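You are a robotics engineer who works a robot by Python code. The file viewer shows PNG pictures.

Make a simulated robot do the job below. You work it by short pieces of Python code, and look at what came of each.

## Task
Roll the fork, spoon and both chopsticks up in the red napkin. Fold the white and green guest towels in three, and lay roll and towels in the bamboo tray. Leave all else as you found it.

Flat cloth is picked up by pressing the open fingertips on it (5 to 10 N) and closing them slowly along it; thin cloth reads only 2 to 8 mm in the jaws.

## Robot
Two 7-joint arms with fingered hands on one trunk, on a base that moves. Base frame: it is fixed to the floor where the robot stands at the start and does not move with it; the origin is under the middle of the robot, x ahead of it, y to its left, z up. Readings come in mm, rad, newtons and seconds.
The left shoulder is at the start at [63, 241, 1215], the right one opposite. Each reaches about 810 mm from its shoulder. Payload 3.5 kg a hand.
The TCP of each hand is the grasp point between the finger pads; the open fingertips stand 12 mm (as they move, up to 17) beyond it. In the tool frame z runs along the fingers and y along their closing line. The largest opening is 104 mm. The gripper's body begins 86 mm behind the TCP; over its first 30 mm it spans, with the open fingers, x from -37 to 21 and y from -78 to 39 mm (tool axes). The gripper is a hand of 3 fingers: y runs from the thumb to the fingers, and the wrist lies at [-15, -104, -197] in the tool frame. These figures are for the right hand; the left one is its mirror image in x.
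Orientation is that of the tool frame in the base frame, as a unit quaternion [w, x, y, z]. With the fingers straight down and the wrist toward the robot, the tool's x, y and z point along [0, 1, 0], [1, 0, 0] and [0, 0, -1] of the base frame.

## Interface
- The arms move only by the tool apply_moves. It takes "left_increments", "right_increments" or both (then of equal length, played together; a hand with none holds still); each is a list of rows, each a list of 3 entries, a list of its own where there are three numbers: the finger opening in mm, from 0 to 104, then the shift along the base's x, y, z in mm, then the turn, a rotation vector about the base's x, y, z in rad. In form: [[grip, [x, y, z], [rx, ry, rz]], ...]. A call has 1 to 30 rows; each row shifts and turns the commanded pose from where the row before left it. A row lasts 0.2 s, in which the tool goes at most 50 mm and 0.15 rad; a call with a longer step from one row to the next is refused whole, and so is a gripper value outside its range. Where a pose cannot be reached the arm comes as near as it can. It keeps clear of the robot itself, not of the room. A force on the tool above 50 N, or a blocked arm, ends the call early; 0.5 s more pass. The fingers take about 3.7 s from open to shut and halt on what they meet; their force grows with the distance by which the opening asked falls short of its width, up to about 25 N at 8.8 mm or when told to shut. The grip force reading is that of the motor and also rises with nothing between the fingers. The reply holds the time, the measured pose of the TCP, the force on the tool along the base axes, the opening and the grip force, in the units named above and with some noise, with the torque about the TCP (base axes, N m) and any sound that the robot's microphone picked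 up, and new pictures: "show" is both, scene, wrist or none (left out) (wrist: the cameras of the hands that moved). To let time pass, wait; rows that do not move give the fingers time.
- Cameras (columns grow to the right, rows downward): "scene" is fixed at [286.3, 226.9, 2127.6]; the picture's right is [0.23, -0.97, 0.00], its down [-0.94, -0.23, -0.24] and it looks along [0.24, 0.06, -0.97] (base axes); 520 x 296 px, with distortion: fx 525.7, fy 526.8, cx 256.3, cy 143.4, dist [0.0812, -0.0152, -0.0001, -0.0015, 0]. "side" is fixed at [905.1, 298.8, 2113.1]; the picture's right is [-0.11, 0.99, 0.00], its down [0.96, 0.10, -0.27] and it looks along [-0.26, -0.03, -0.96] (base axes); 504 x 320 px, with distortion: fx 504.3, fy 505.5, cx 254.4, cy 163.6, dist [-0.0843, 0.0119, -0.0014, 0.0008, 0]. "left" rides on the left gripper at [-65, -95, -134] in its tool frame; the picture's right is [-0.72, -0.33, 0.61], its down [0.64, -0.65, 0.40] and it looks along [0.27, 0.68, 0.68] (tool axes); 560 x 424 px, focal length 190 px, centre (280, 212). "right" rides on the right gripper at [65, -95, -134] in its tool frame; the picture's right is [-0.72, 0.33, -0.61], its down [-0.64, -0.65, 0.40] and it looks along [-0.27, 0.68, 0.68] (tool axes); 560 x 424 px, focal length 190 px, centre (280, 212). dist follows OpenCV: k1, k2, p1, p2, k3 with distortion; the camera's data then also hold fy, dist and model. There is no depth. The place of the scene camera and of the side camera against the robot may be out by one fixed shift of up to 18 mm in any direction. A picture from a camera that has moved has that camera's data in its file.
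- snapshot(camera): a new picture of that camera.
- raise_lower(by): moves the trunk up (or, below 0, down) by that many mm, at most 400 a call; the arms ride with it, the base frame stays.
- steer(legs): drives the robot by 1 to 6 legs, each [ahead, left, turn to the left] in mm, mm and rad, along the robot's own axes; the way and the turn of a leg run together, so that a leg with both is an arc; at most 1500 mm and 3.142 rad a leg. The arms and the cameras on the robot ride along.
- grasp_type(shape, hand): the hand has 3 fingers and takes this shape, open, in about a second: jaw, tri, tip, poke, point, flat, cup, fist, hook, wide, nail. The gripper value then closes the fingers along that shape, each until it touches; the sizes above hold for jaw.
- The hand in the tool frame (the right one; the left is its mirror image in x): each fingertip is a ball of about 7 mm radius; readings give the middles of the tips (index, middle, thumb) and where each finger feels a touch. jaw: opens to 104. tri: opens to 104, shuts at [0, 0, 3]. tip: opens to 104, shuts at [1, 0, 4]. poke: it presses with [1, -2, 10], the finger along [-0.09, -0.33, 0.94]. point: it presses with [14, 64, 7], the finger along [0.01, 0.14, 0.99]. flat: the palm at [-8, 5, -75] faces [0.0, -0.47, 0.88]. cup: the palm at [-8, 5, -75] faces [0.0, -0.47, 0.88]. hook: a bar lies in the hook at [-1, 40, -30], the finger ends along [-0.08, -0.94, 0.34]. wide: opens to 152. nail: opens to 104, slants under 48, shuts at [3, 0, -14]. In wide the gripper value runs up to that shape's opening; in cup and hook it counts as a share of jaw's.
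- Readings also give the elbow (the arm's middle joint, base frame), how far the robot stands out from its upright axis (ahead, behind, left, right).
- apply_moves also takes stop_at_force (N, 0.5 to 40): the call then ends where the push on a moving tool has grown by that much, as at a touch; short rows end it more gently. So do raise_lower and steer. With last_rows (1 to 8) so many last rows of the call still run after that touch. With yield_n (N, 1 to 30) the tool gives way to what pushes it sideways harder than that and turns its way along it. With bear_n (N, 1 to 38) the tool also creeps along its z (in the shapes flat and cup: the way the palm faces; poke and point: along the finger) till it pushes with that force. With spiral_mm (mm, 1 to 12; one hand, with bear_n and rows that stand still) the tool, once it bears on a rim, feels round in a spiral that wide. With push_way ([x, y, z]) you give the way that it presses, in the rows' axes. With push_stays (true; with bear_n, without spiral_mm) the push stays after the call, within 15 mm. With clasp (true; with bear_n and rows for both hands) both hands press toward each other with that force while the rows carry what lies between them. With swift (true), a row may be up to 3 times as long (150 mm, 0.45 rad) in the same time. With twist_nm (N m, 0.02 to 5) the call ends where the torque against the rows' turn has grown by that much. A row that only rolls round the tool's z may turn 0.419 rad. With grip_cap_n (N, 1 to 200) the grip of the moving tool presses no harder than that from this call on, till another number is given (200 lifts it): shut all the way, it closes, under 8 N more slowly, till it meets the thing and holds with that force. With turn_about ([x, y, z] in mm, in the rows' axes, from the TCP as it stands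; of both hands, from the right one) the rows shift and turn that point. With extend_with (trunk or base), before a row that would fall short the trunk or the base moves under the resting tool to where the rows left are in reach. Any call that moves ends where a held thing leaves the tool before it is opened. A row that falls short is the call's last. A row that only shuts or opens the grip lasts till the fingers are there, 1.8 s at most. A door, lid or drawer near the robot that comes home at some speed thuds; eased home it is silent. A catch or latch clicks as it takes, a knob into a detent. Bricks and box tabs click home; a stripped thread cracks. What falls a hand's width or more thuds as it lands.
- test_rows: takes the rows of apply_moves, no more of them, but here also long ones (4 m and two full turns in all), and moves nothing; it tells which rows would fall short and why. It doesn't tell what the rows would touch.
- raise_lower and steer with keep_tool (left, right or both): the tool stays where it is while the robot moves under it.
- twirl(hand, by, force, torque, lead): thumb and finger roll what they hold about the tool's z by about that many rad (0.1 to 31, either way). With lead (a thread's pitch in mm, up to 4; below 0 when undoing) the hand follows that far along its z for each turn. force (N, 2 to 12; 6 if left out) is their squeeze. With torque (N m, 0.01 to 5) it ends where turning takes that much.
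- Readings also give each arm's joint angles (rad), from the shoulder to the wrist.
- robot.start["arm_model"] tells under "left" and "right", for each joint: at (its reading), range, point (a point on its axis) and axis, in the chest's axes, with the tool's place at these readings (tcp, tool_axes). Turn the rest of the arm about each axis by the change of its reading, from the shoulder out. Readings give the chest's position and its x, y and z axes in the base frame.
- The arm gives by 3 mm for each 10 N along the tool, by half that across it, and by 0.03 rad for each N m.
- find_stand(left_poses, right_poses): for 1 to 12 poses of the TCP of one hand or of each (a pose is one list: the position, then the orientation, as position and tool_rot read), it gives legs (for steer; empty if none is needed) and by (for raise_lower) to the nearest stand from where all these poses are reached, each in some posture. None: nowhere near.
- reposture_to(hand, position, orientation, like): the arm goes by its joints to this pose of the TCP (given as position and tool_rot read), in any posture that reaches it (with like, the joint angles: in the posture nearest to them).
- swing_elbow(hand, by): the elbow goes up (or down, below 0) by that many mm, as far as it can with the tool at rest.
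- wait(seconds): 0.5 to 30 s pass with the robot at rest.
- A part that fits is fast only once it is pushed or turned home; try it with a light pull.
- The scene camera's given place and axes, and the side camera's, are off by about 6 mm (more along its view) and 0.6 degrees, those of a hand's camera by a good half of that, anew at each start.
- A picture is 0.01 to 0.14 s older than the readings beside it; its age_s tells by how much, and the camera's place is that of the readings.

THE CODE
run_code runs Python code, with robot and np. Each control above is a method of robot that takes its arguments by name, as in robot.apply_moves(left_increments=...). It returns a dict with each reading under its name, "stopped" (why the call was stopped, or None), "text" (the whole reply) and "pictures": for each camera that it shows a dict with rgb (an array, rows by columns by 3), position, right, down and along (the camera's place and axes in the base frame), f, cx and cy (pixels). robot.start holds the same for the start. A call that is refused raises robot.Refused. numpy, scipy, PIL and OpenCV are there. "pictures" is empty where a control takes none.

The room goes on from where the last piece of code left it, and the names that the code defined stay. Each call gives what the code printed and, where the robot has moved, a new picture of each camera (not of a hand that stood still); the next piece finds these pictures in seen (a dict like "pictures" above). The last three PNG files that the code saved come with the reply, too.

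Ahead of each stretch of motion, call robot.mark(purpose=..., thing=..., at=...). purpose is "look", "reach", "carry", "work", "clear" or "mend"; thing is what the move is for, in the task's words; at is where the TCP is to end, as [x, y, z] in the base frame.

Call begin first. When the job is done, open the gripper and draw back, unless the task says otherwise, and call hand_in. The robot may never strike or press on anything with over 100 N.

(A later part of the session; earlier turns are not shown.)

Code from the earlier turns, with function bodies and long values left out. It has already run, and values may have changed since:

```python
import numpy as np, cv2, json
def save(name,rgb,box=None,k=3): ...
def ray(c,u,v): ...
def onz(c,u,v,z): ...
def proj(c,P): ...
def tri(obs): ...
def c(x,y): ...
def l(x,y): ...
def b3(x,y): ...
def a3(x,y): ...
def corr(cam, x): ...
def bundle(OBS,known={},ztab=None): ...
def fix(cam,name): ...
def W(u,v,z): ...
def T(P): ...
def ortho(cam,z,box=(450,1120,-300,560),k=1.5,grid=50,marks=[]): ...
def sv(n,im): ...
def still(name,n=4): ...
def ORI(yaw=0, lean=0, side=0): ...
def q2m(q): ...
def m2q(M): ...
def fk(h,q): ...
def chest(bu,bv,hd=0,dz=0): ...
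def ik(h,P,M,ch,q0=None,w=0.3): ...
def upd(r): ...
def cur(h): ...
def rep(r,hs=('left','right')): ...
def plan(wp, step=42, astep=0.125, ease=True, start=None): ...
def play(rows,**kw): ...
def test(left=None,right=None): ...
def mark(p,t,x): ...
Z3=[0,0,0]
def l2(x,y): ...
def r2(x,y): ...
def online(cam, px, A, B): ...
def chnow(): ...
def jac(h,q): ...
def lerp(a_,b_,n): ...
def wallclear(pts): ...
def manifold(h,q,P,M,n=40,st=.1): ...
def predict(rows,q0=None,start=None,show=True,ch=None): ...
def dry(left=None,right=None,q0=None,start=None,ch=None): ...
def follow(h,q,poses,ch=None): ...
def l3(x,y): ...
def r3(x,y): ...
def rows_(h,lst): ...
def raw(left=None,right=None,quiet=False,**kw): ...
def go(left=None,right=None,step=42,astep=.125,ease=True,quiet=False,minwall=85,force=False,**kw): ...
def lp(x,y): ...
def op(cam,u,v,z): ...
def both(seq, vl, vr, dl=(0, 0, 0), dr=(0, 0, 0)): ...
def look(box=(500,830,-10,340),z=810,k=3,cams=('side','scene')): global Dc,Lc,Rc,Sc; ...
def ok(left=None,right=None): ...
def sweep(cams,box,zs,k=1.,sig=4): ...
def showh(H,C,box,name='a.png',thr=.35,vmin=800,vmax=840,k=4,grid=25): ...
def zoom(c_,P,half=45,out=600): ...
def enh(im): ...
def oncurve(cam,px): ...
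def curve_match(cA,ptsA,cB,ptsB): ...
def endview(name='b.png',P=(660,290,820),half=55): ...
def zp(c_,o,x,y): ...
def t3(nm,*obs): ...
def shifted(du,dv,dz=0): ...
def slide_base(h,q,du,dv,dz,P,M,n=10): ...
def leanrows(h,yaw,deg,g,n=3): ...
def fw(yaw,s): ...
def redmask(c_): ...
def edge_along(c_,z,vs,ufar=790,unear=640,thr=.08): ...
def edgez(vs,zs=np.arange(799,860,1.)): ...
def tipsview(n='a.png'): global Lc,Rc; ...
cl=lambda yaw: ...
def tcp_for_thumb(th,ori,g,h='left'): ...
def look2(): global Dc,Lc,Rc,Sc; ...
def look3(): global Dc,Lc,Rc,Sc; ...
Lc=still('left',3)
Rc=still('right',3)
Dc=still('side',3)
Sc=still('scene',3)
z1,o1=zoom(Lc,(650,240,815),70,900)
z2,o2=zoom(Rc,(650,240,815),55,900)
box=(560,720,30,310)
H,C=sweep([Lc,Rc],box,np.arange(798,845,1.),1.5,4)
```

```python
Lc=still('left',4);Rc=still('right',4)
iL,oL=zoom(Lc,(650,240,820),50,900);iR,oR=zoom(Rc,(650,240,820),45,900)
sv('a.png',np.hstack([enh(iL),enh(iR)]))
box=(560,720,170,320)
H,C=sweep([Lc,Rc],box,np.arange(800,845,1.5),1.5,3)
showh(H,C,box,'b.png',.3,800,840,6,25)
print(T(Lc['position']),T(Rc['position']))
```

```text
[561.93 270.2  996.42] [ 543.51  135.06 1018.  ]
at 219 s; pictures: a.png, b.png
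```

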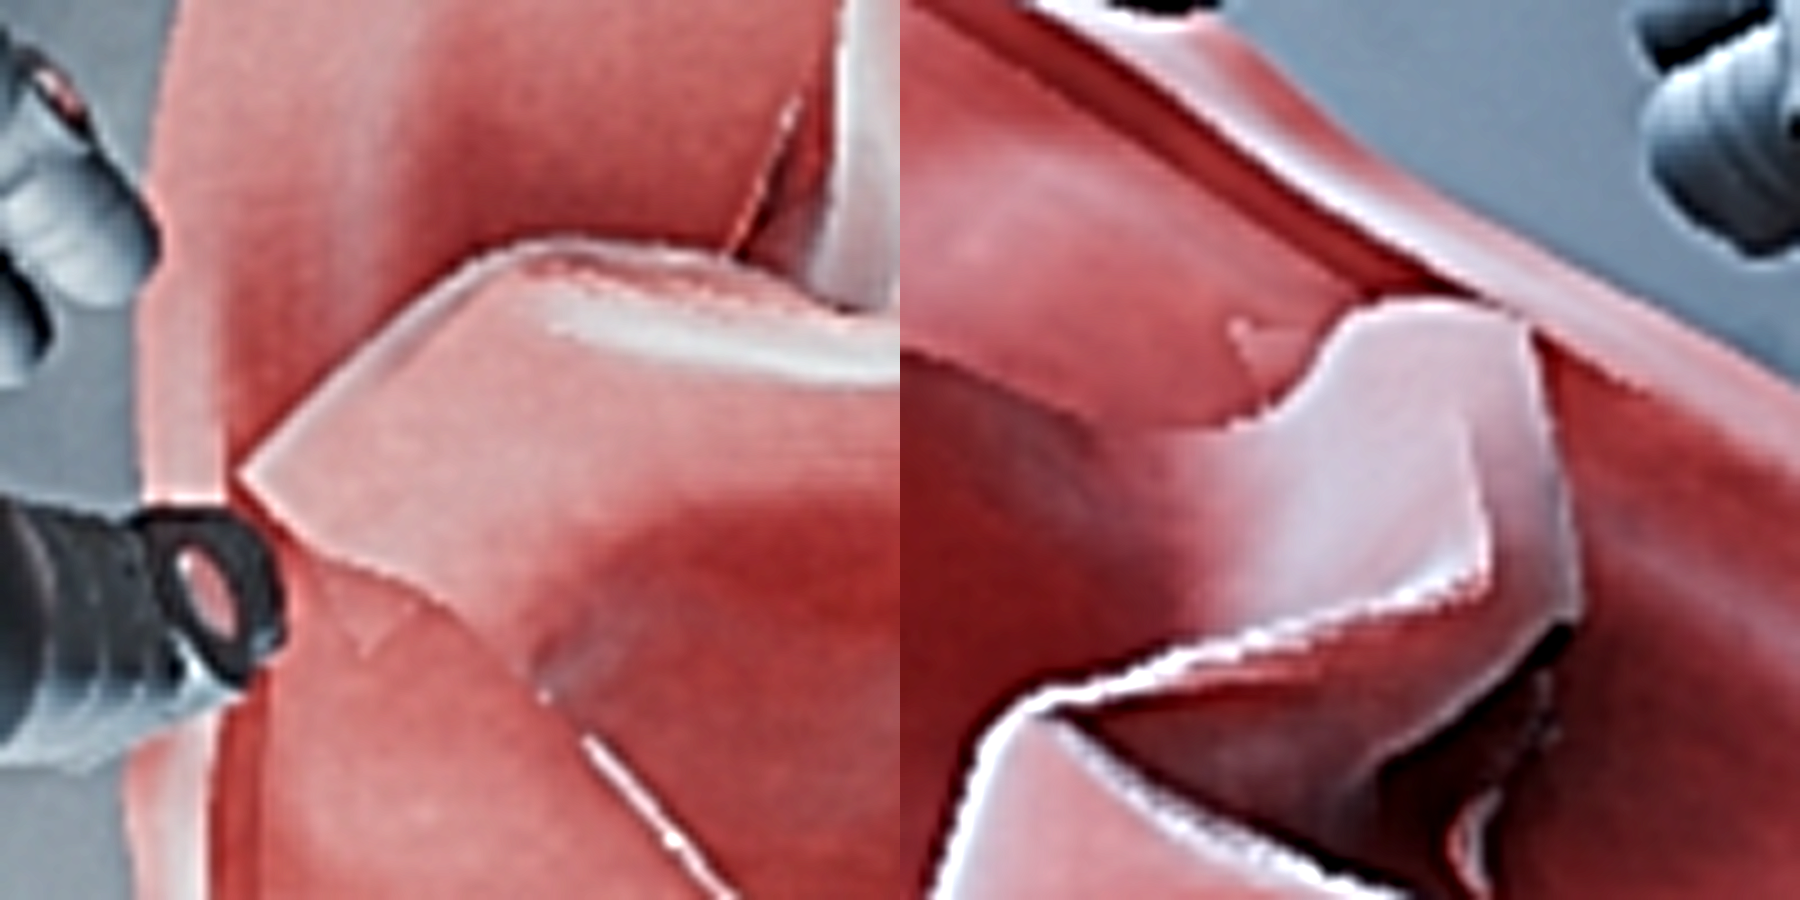

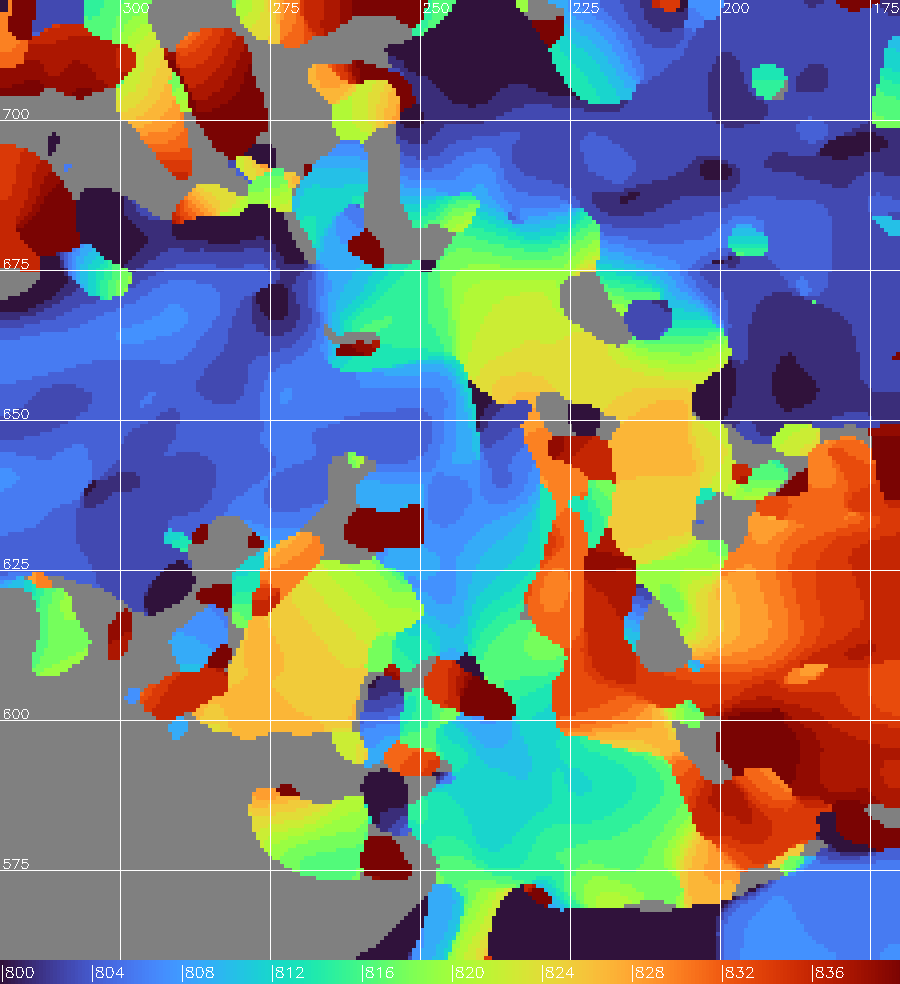

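```python
t3('tip',zp(Lc,oL,240,472),zp(Rc,oR,628,322))
t3('corner',zp(Lc,oL,368,652),zp(Rc,oR,338,322))
t3('bend',zp(Lc,oL,520,245),zp(Rc,oR,678,615))
t3('ridge end',zp(Lc,oL,555,320),zp(Rc,oR,590,570))
t3('side bend',zp(Lc,oL,330,560),zp(Rc,oR,455,312))
t3('side low',zp(Lc,oL,545,695),zp(Rc,oR,200,420))
iL2,oL2=zoom(Lc,(650,80,820),45,900);iR2,oR2=zoom(Rc,(655,75,820),55,900)
sv('a.png',np.hstack([enh(iL2),enh(iR2)]))
box=(570,730,0,170)
H,C=sweep([Lc,Rc],box,np.arange(800,845,1.5),1.5,3)
showh(H,C,box,'b.png',.3,800,840,6,25)
```

```text
tip [677.6 249.1 815.1] [0.2, 0.2]
corner [658.7 262.6 805.7] [0.0, 0.0]
bend [649.1 216.3 826.4] [1.3, 1.3]
ridge end [644.5 223.1 825.7] [2.9, 2.9]
side bend [663.1 255.  814.6] [0.5, 0.5]
side low [640.5 259.3 802.9] [1.7, 1.7]
at 219 s; pictures: a.png, b.png
```

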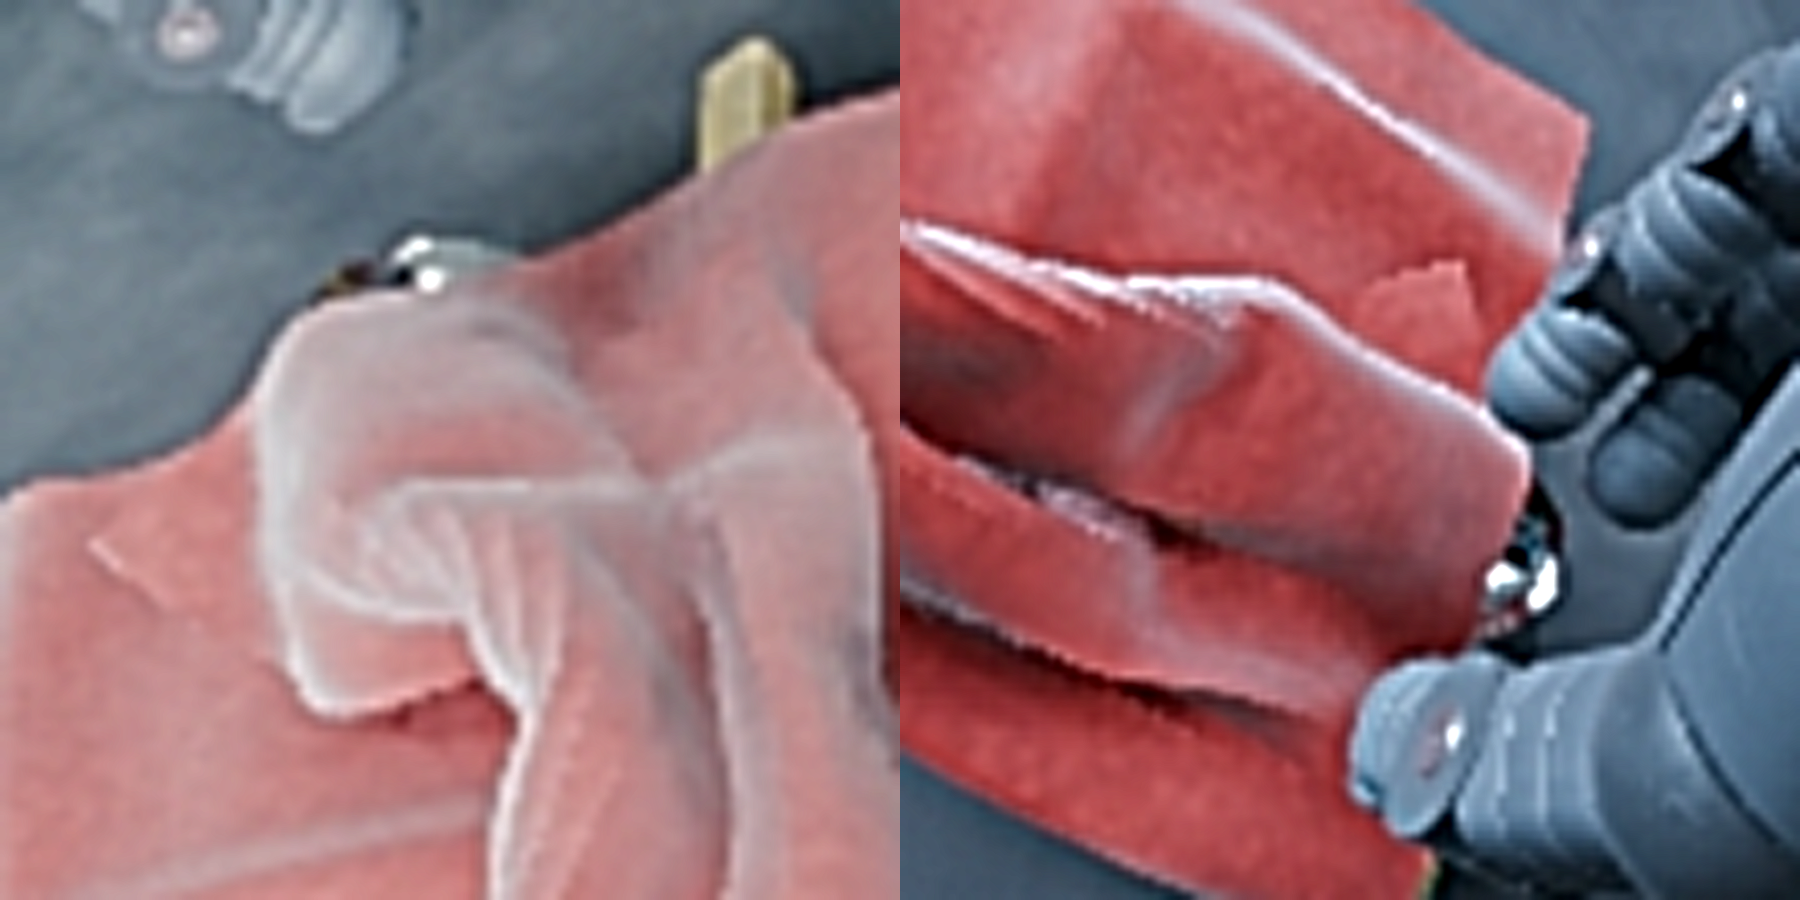

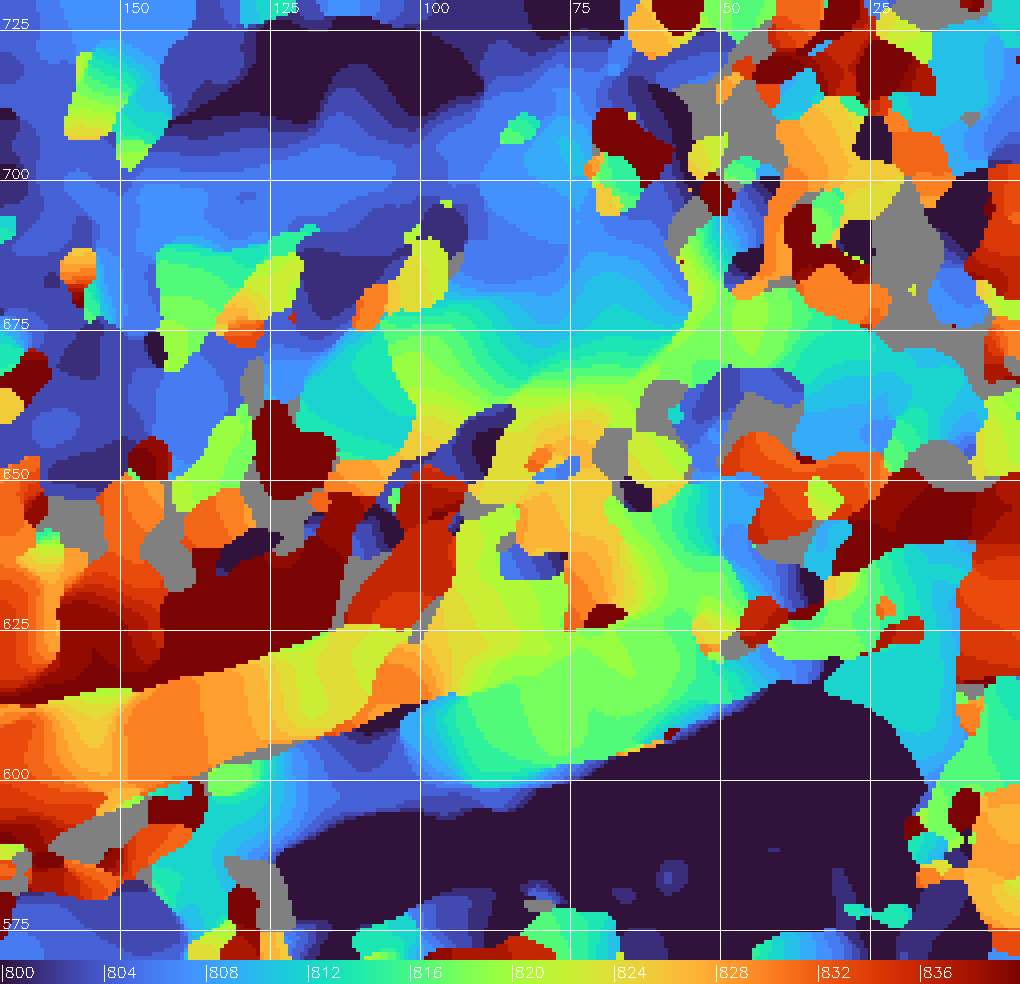

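```python
apex=np.array([662,231.]);d=np.array([np.cos(np.radians(41)),-np.sin(np.radians(41))])
oL_=(-41,8,-4)
th0=(*(apex-28*d),821.);p0=tcp_for_thumb(th0,oL_,28);print(p0)
mark('mend','red napkin',p0)
r=go(left=[(p0+np.array([0,0,14]),oL_,28),(p0,oL_,28)],stop_at_force=4,grip_cap_n=10)
Lc=still('left',2);Rc=still('right',2)
sv('a.png',np.hstack([enh(zoom(Lc,(650,240,820),50,900)[0]),enh(zoom(Rc,(650,240,820),45,900)[0])]))
```

```text
[657.76 234.96 820.9 ]
  pred left wall 545 err 0.3 minelbz 1171 minwrz 1029 lim j2 0.59 elb [ 566.  542. 1171.] q [ 1.23  0.43 -1.97  1.68  0.63 -0.71  1.06]
t 221.1 stopped None
  left [657.2 234.9 820.5] ypr [-40.8   8.1  -4.2] F [0.5 0.9 0. ] gap 27.4 gf 0.0 elb [ 567.  541. 1172.] tips [[-5.8, 21.1, 3.6], [11.2, 20.1, 3.9], [0.6, -21.9, 3.1]]
  | left joints allow a turn about the tool's z of: [0.349, -2.443]
  | stops so far: 1
at 221 s; pictures: scene, left, side, a.png
```

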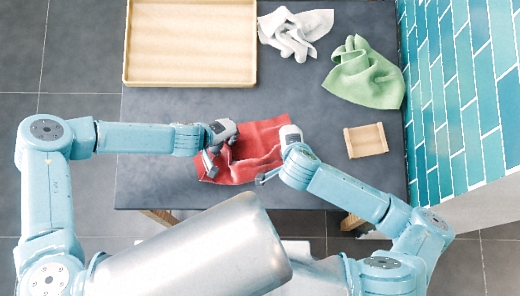

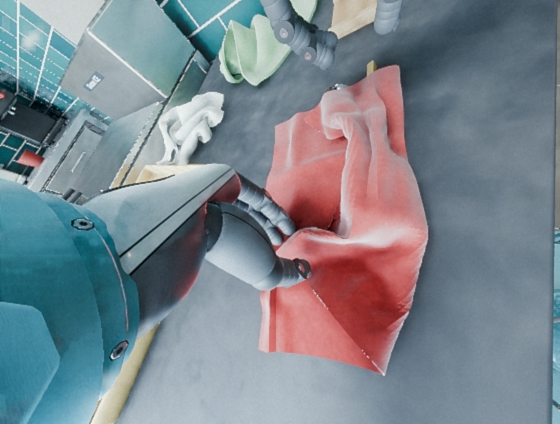

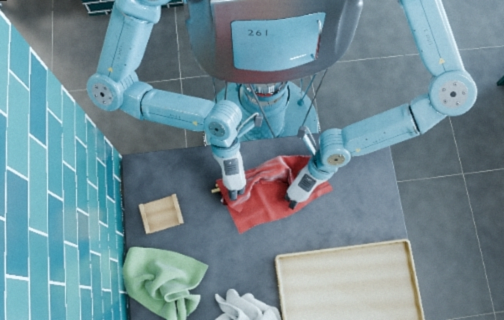

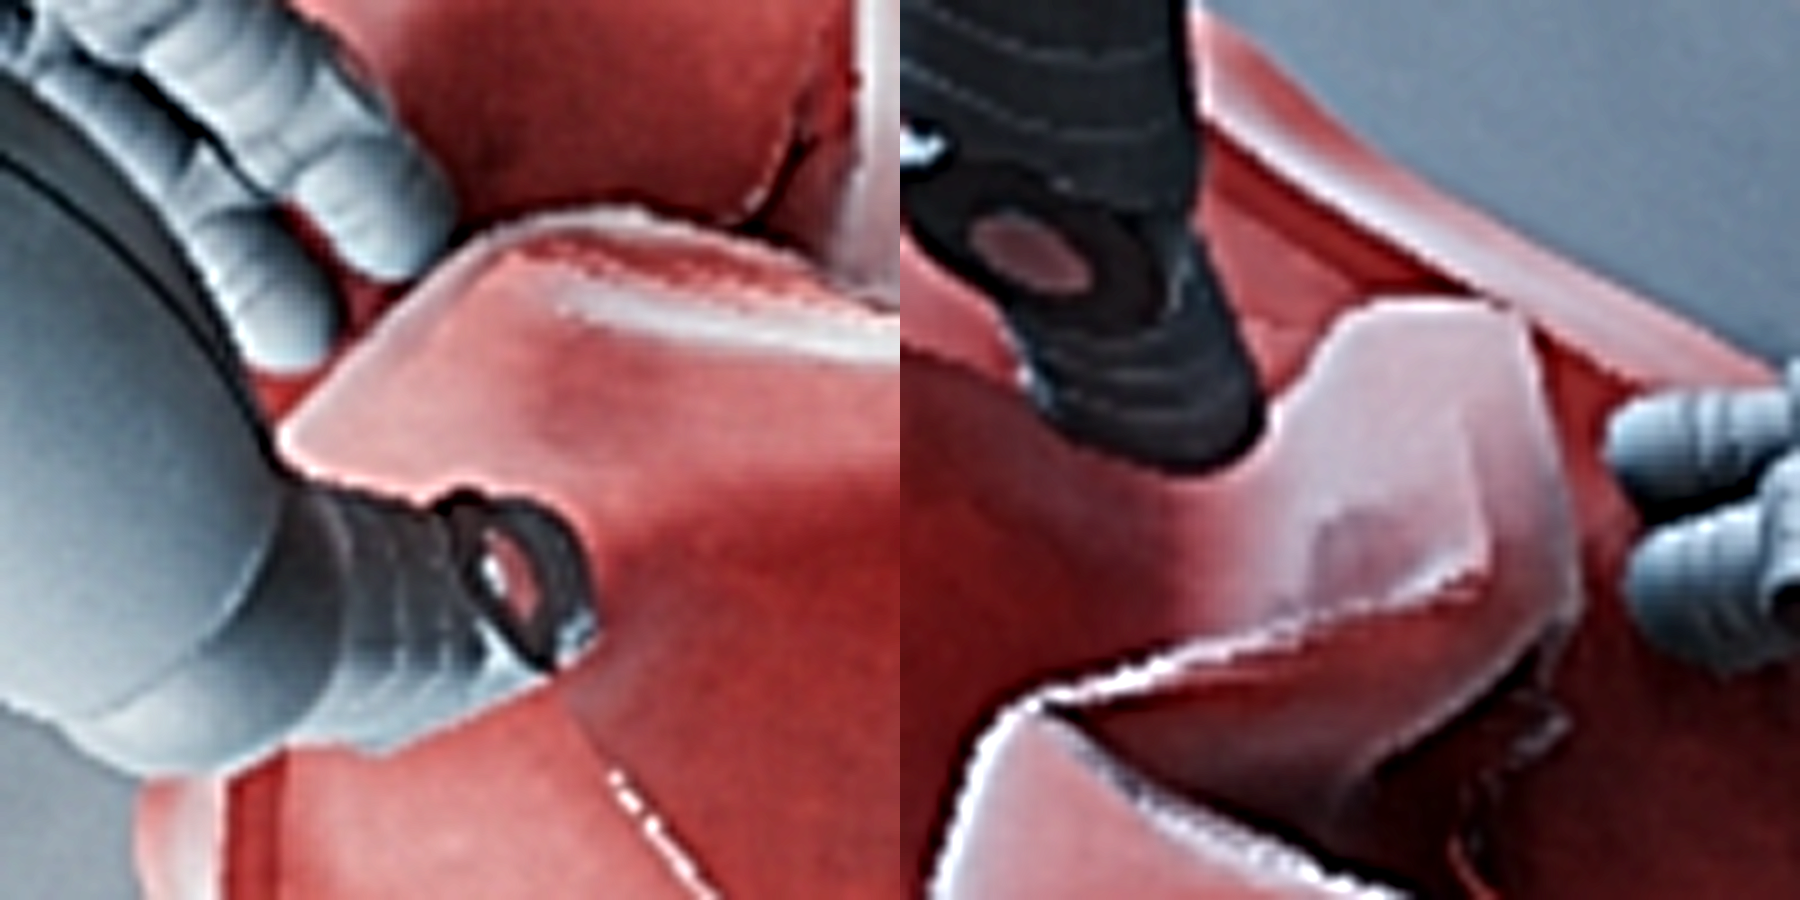

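```python
rows=[(max(28-4*(i+1),0),(*(-1.6*d),-0.15)) for i in range(7)]+[(0,Z3)]*2
r=raw(left=rows,grip_cap_n=12)
Lc=still('left',2);Rc=still('right',2)
sv('a.png',np.hstack([enh(zoom(Lc,(650,240,820),50,900)[0]),enh(zoom(Rc,(650,240,820),45,900)[0])]))
```

```text
t 223.5 stopped None
  left [648.9 241.9 820. ] ypr [-40.8   8.1  -4.2] F [ 0.2  1.2 -0.3] gap 0.0 gf 12.0 elb [ 562.  551. 1170.] tips [[-5.6, 4.7, 4.6], [11.5, 1.8, 5.0], [-0.1, -9.3, 4.1]]
  | left_mean force: [-0.2, 1.04, -0.35]
  | right_mean force: [-0.34, 0.18, 0.64]
  | left joints allow a turn about the tool's z of: [0.524, -2.618]
  | stops so far: 1
at 224 s; pictures: scene, left, side, a.png
```

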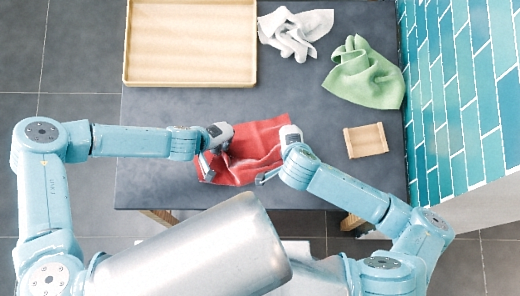

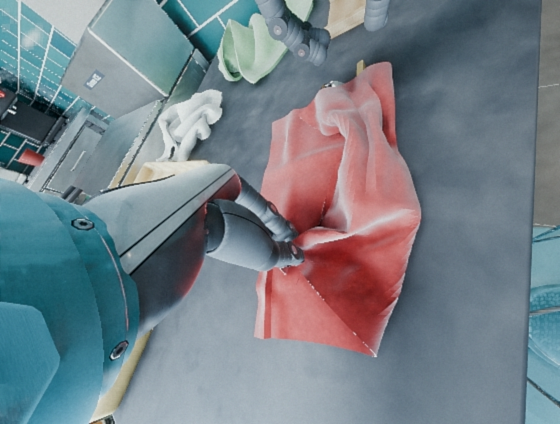

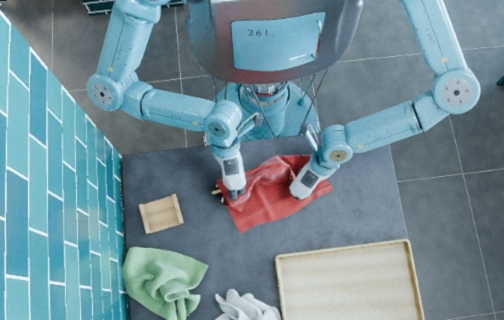

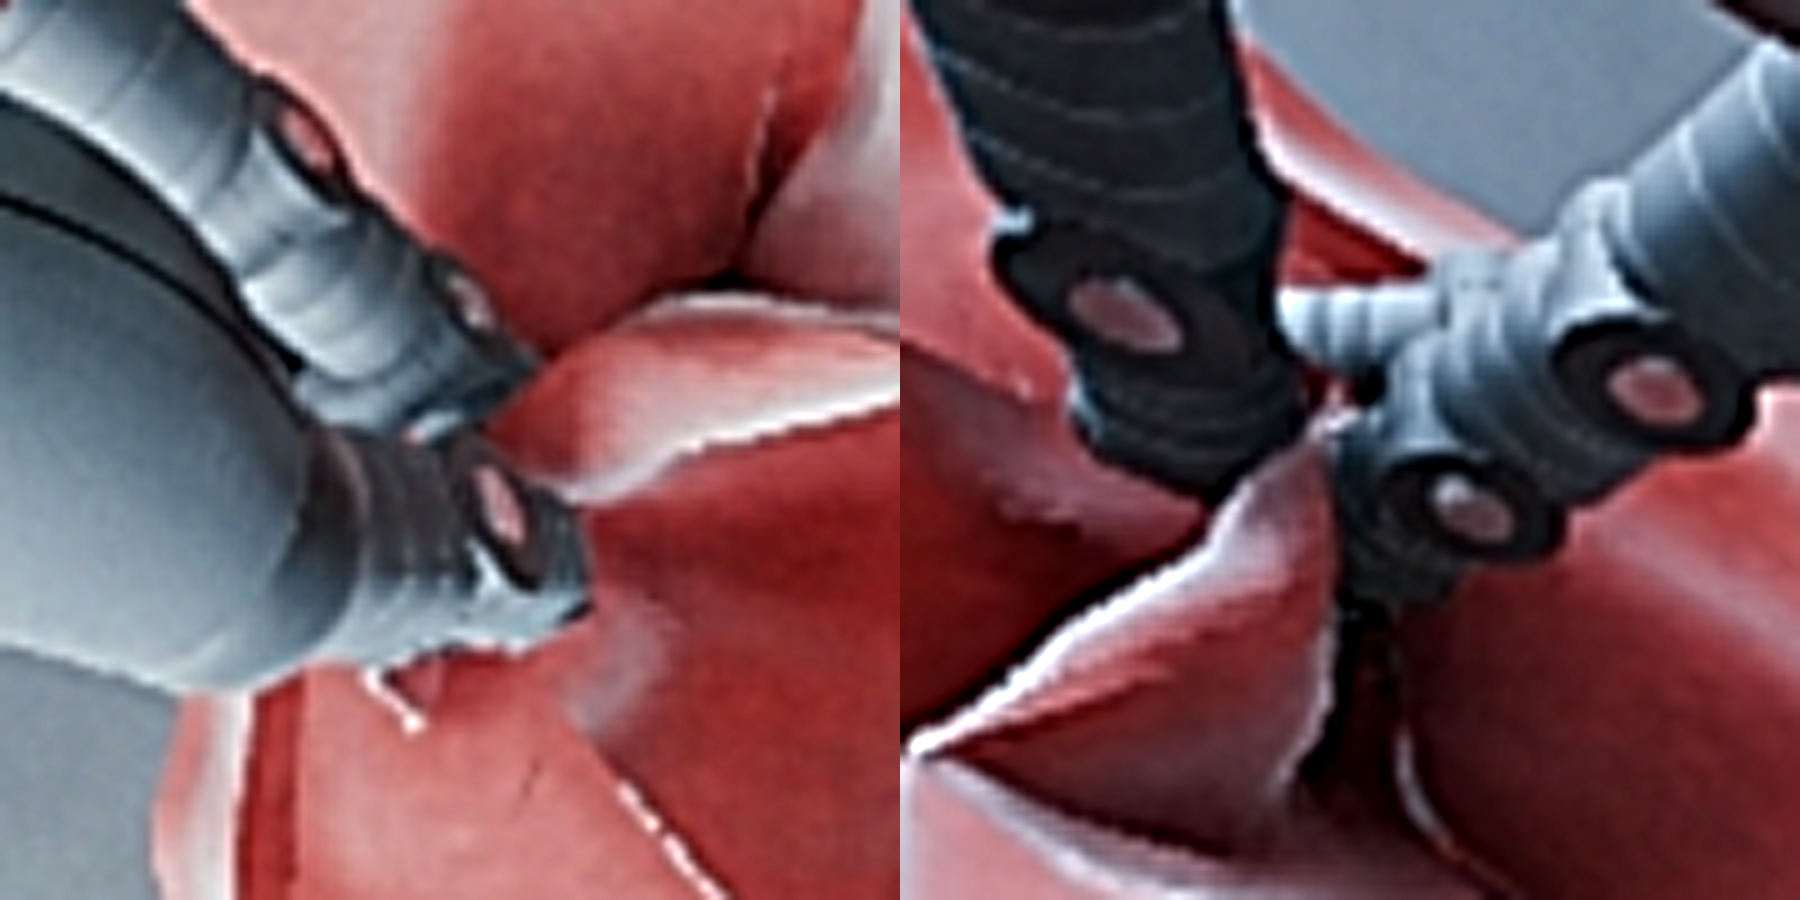

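```python
mark('mend','red napkin',(622,256,880))
r=go(left=[((645,245,845),(-35,8,-4),0),((622,256,880),(-15,8,-4),0)],step=14)
look3()
```

```text
pred left wall 542 err 0.2 minelbz 1166 minwrz 1035 lim j3 0.47 elb [ 549.  573. 1166.] q [ 1.17  0.54 -1.83  2.05  0.45 -1.22  1.55]
t 226.2 stopped None
  left [622.2 256.  879.7] ypr [-15.    7.8  -4.1] F [0.2 0.9 0.1] gap 0.0 gf 12.0 elb [ 549.  573. 1165.] tips [[-6.4, 4.0, 4.8], [11.5, 1.8, 5.0], [0.9, -8.5, 3.9]]
  | left joints allow a turn about the tool's z of: [1.047, -1.92]
  | stops so far: 1
at 228 s; pictures: scene, left, side, a.png, b.png, c.png
```

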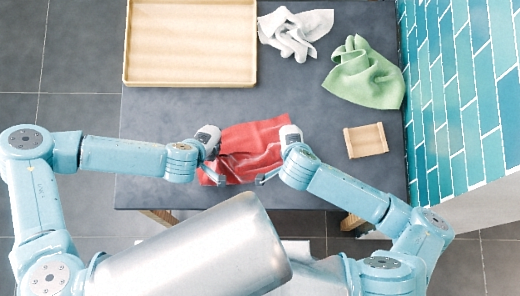

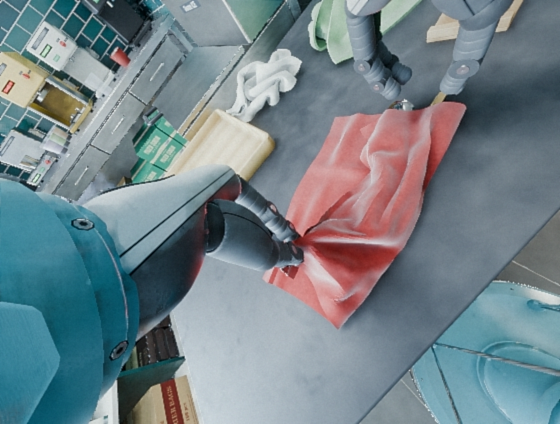

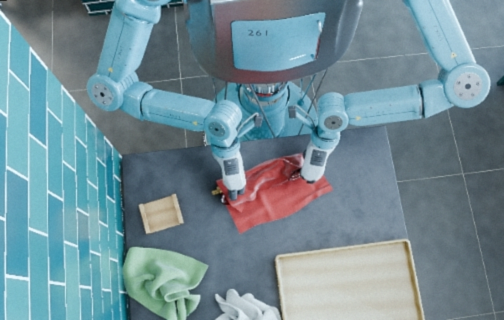

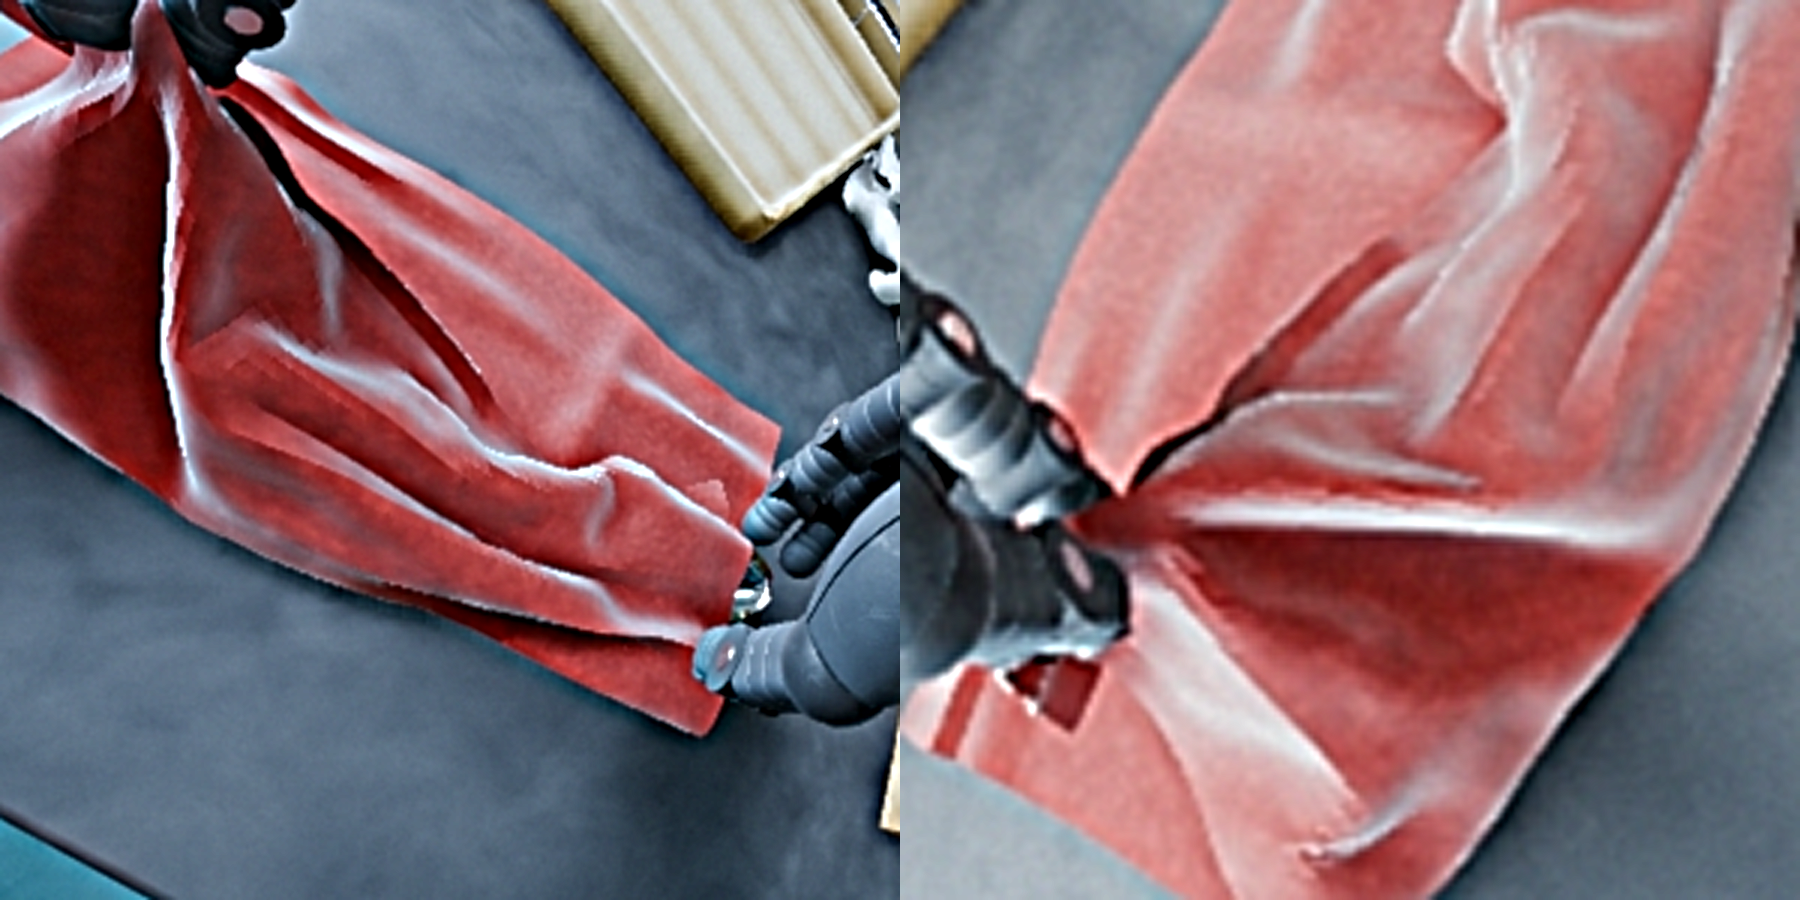

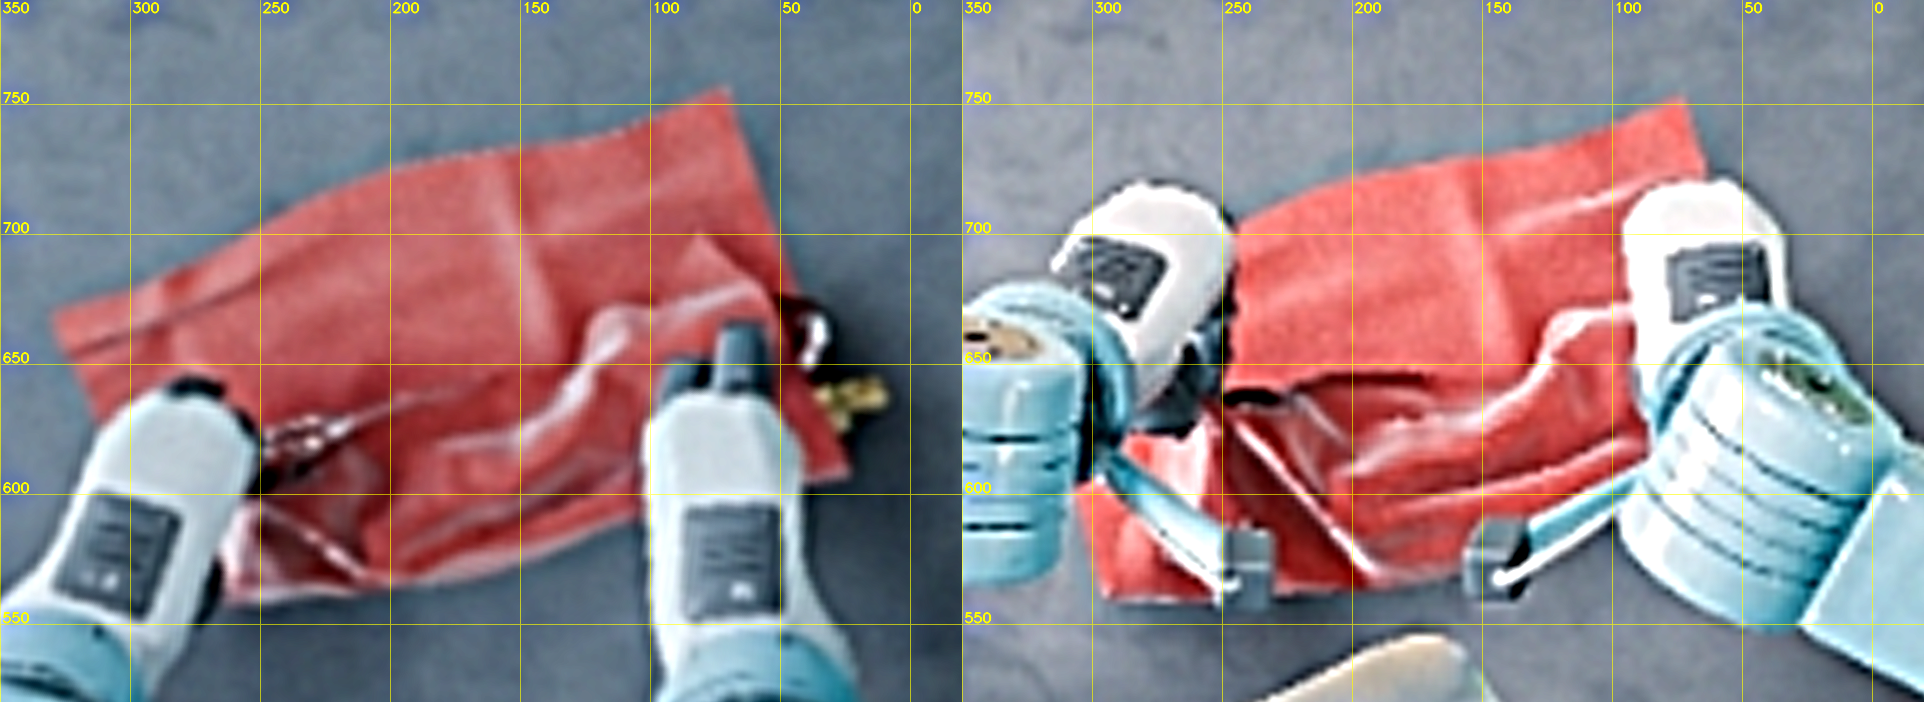

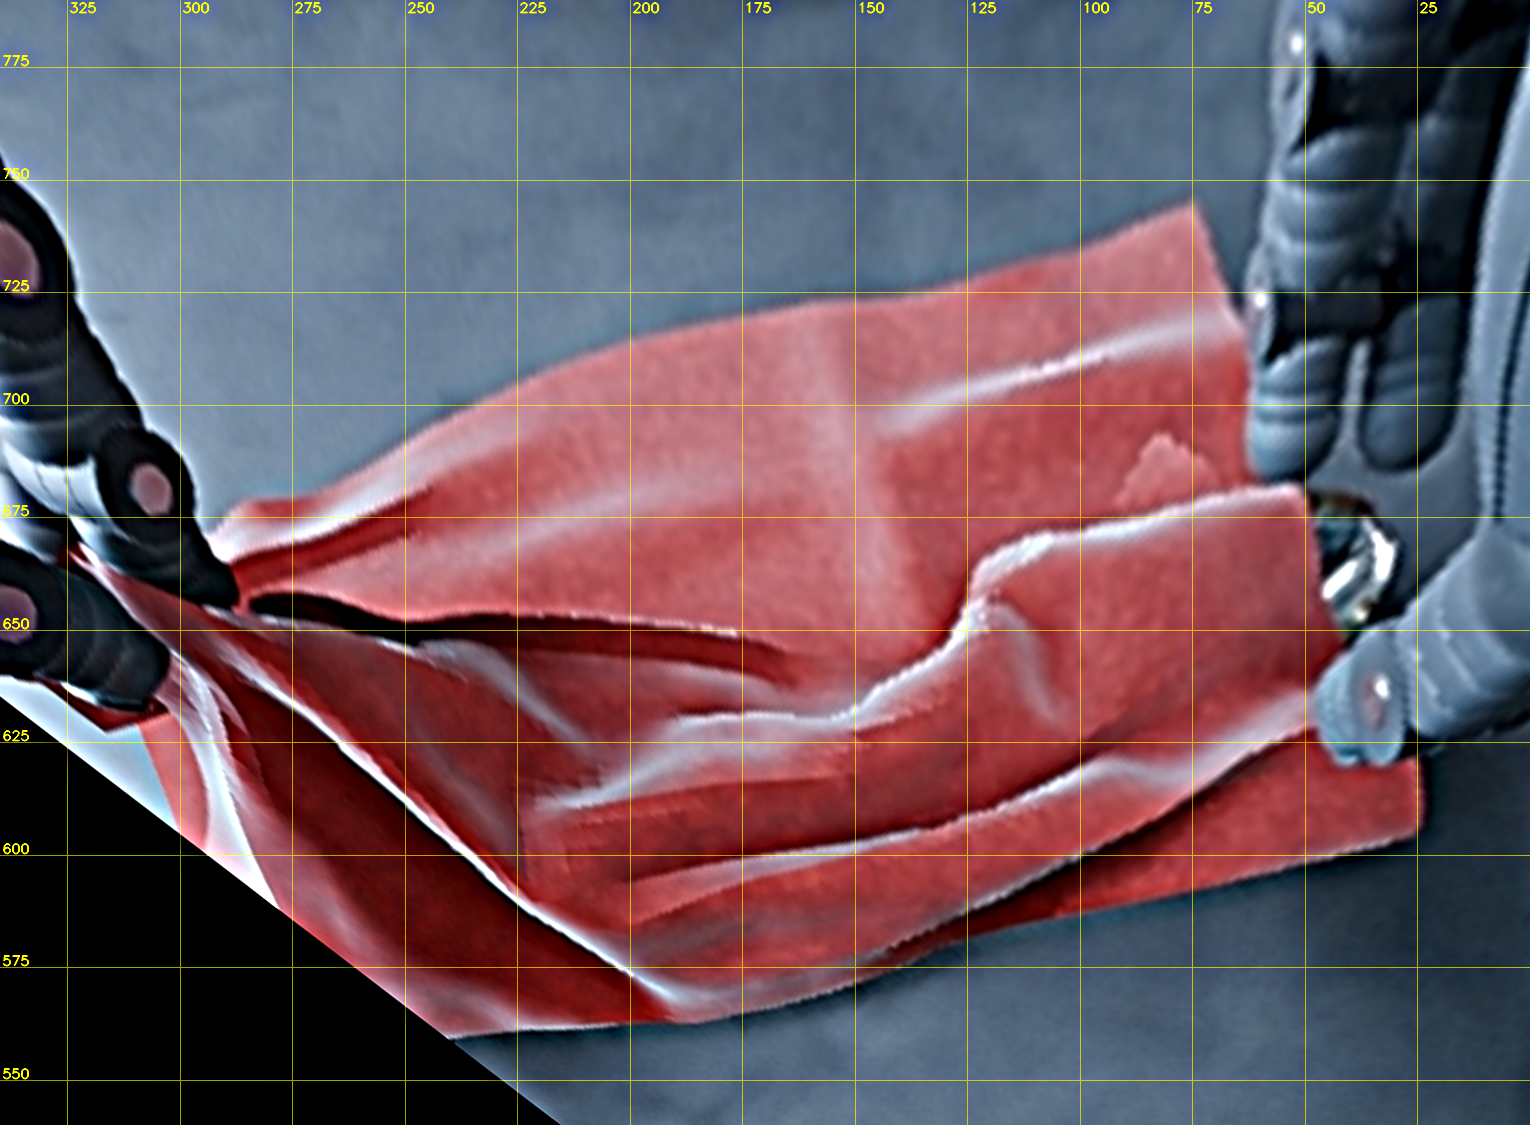

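```python
mark('mend','red napkin',(585,260,915))
r=go(left=[((585,260,915),(0,14,-8),0)],step=10)
look3()
```

```text
pred left wall 541 err 0.3 minelbz 1163 minwrz 1092 lim j3 0.30 elb [ 543.  580. 1163.] q [ 1.14  0.57 -1.73  2.22  0.56 -1.45  1.81]
t 229.7 stopped None
  left [584.2 259.8 915. ] ypr [-0.2 14.4 -7.6] F [ 1.5  2.2 -0.1] gap 0.0 gf 12.2 elb [ 543.  579. 1161.] tips [[-6.4, 4.0, 4.8], [11.5, 1.8, 5.0], [0.9, -8.5, 3.9]]
  | left joints allow a turn about the tool's z of: [1.222, -1.396]
  | stops so far: 1
at 230 s; pictures: scene, left, side, a.png, b.png, c.png
```

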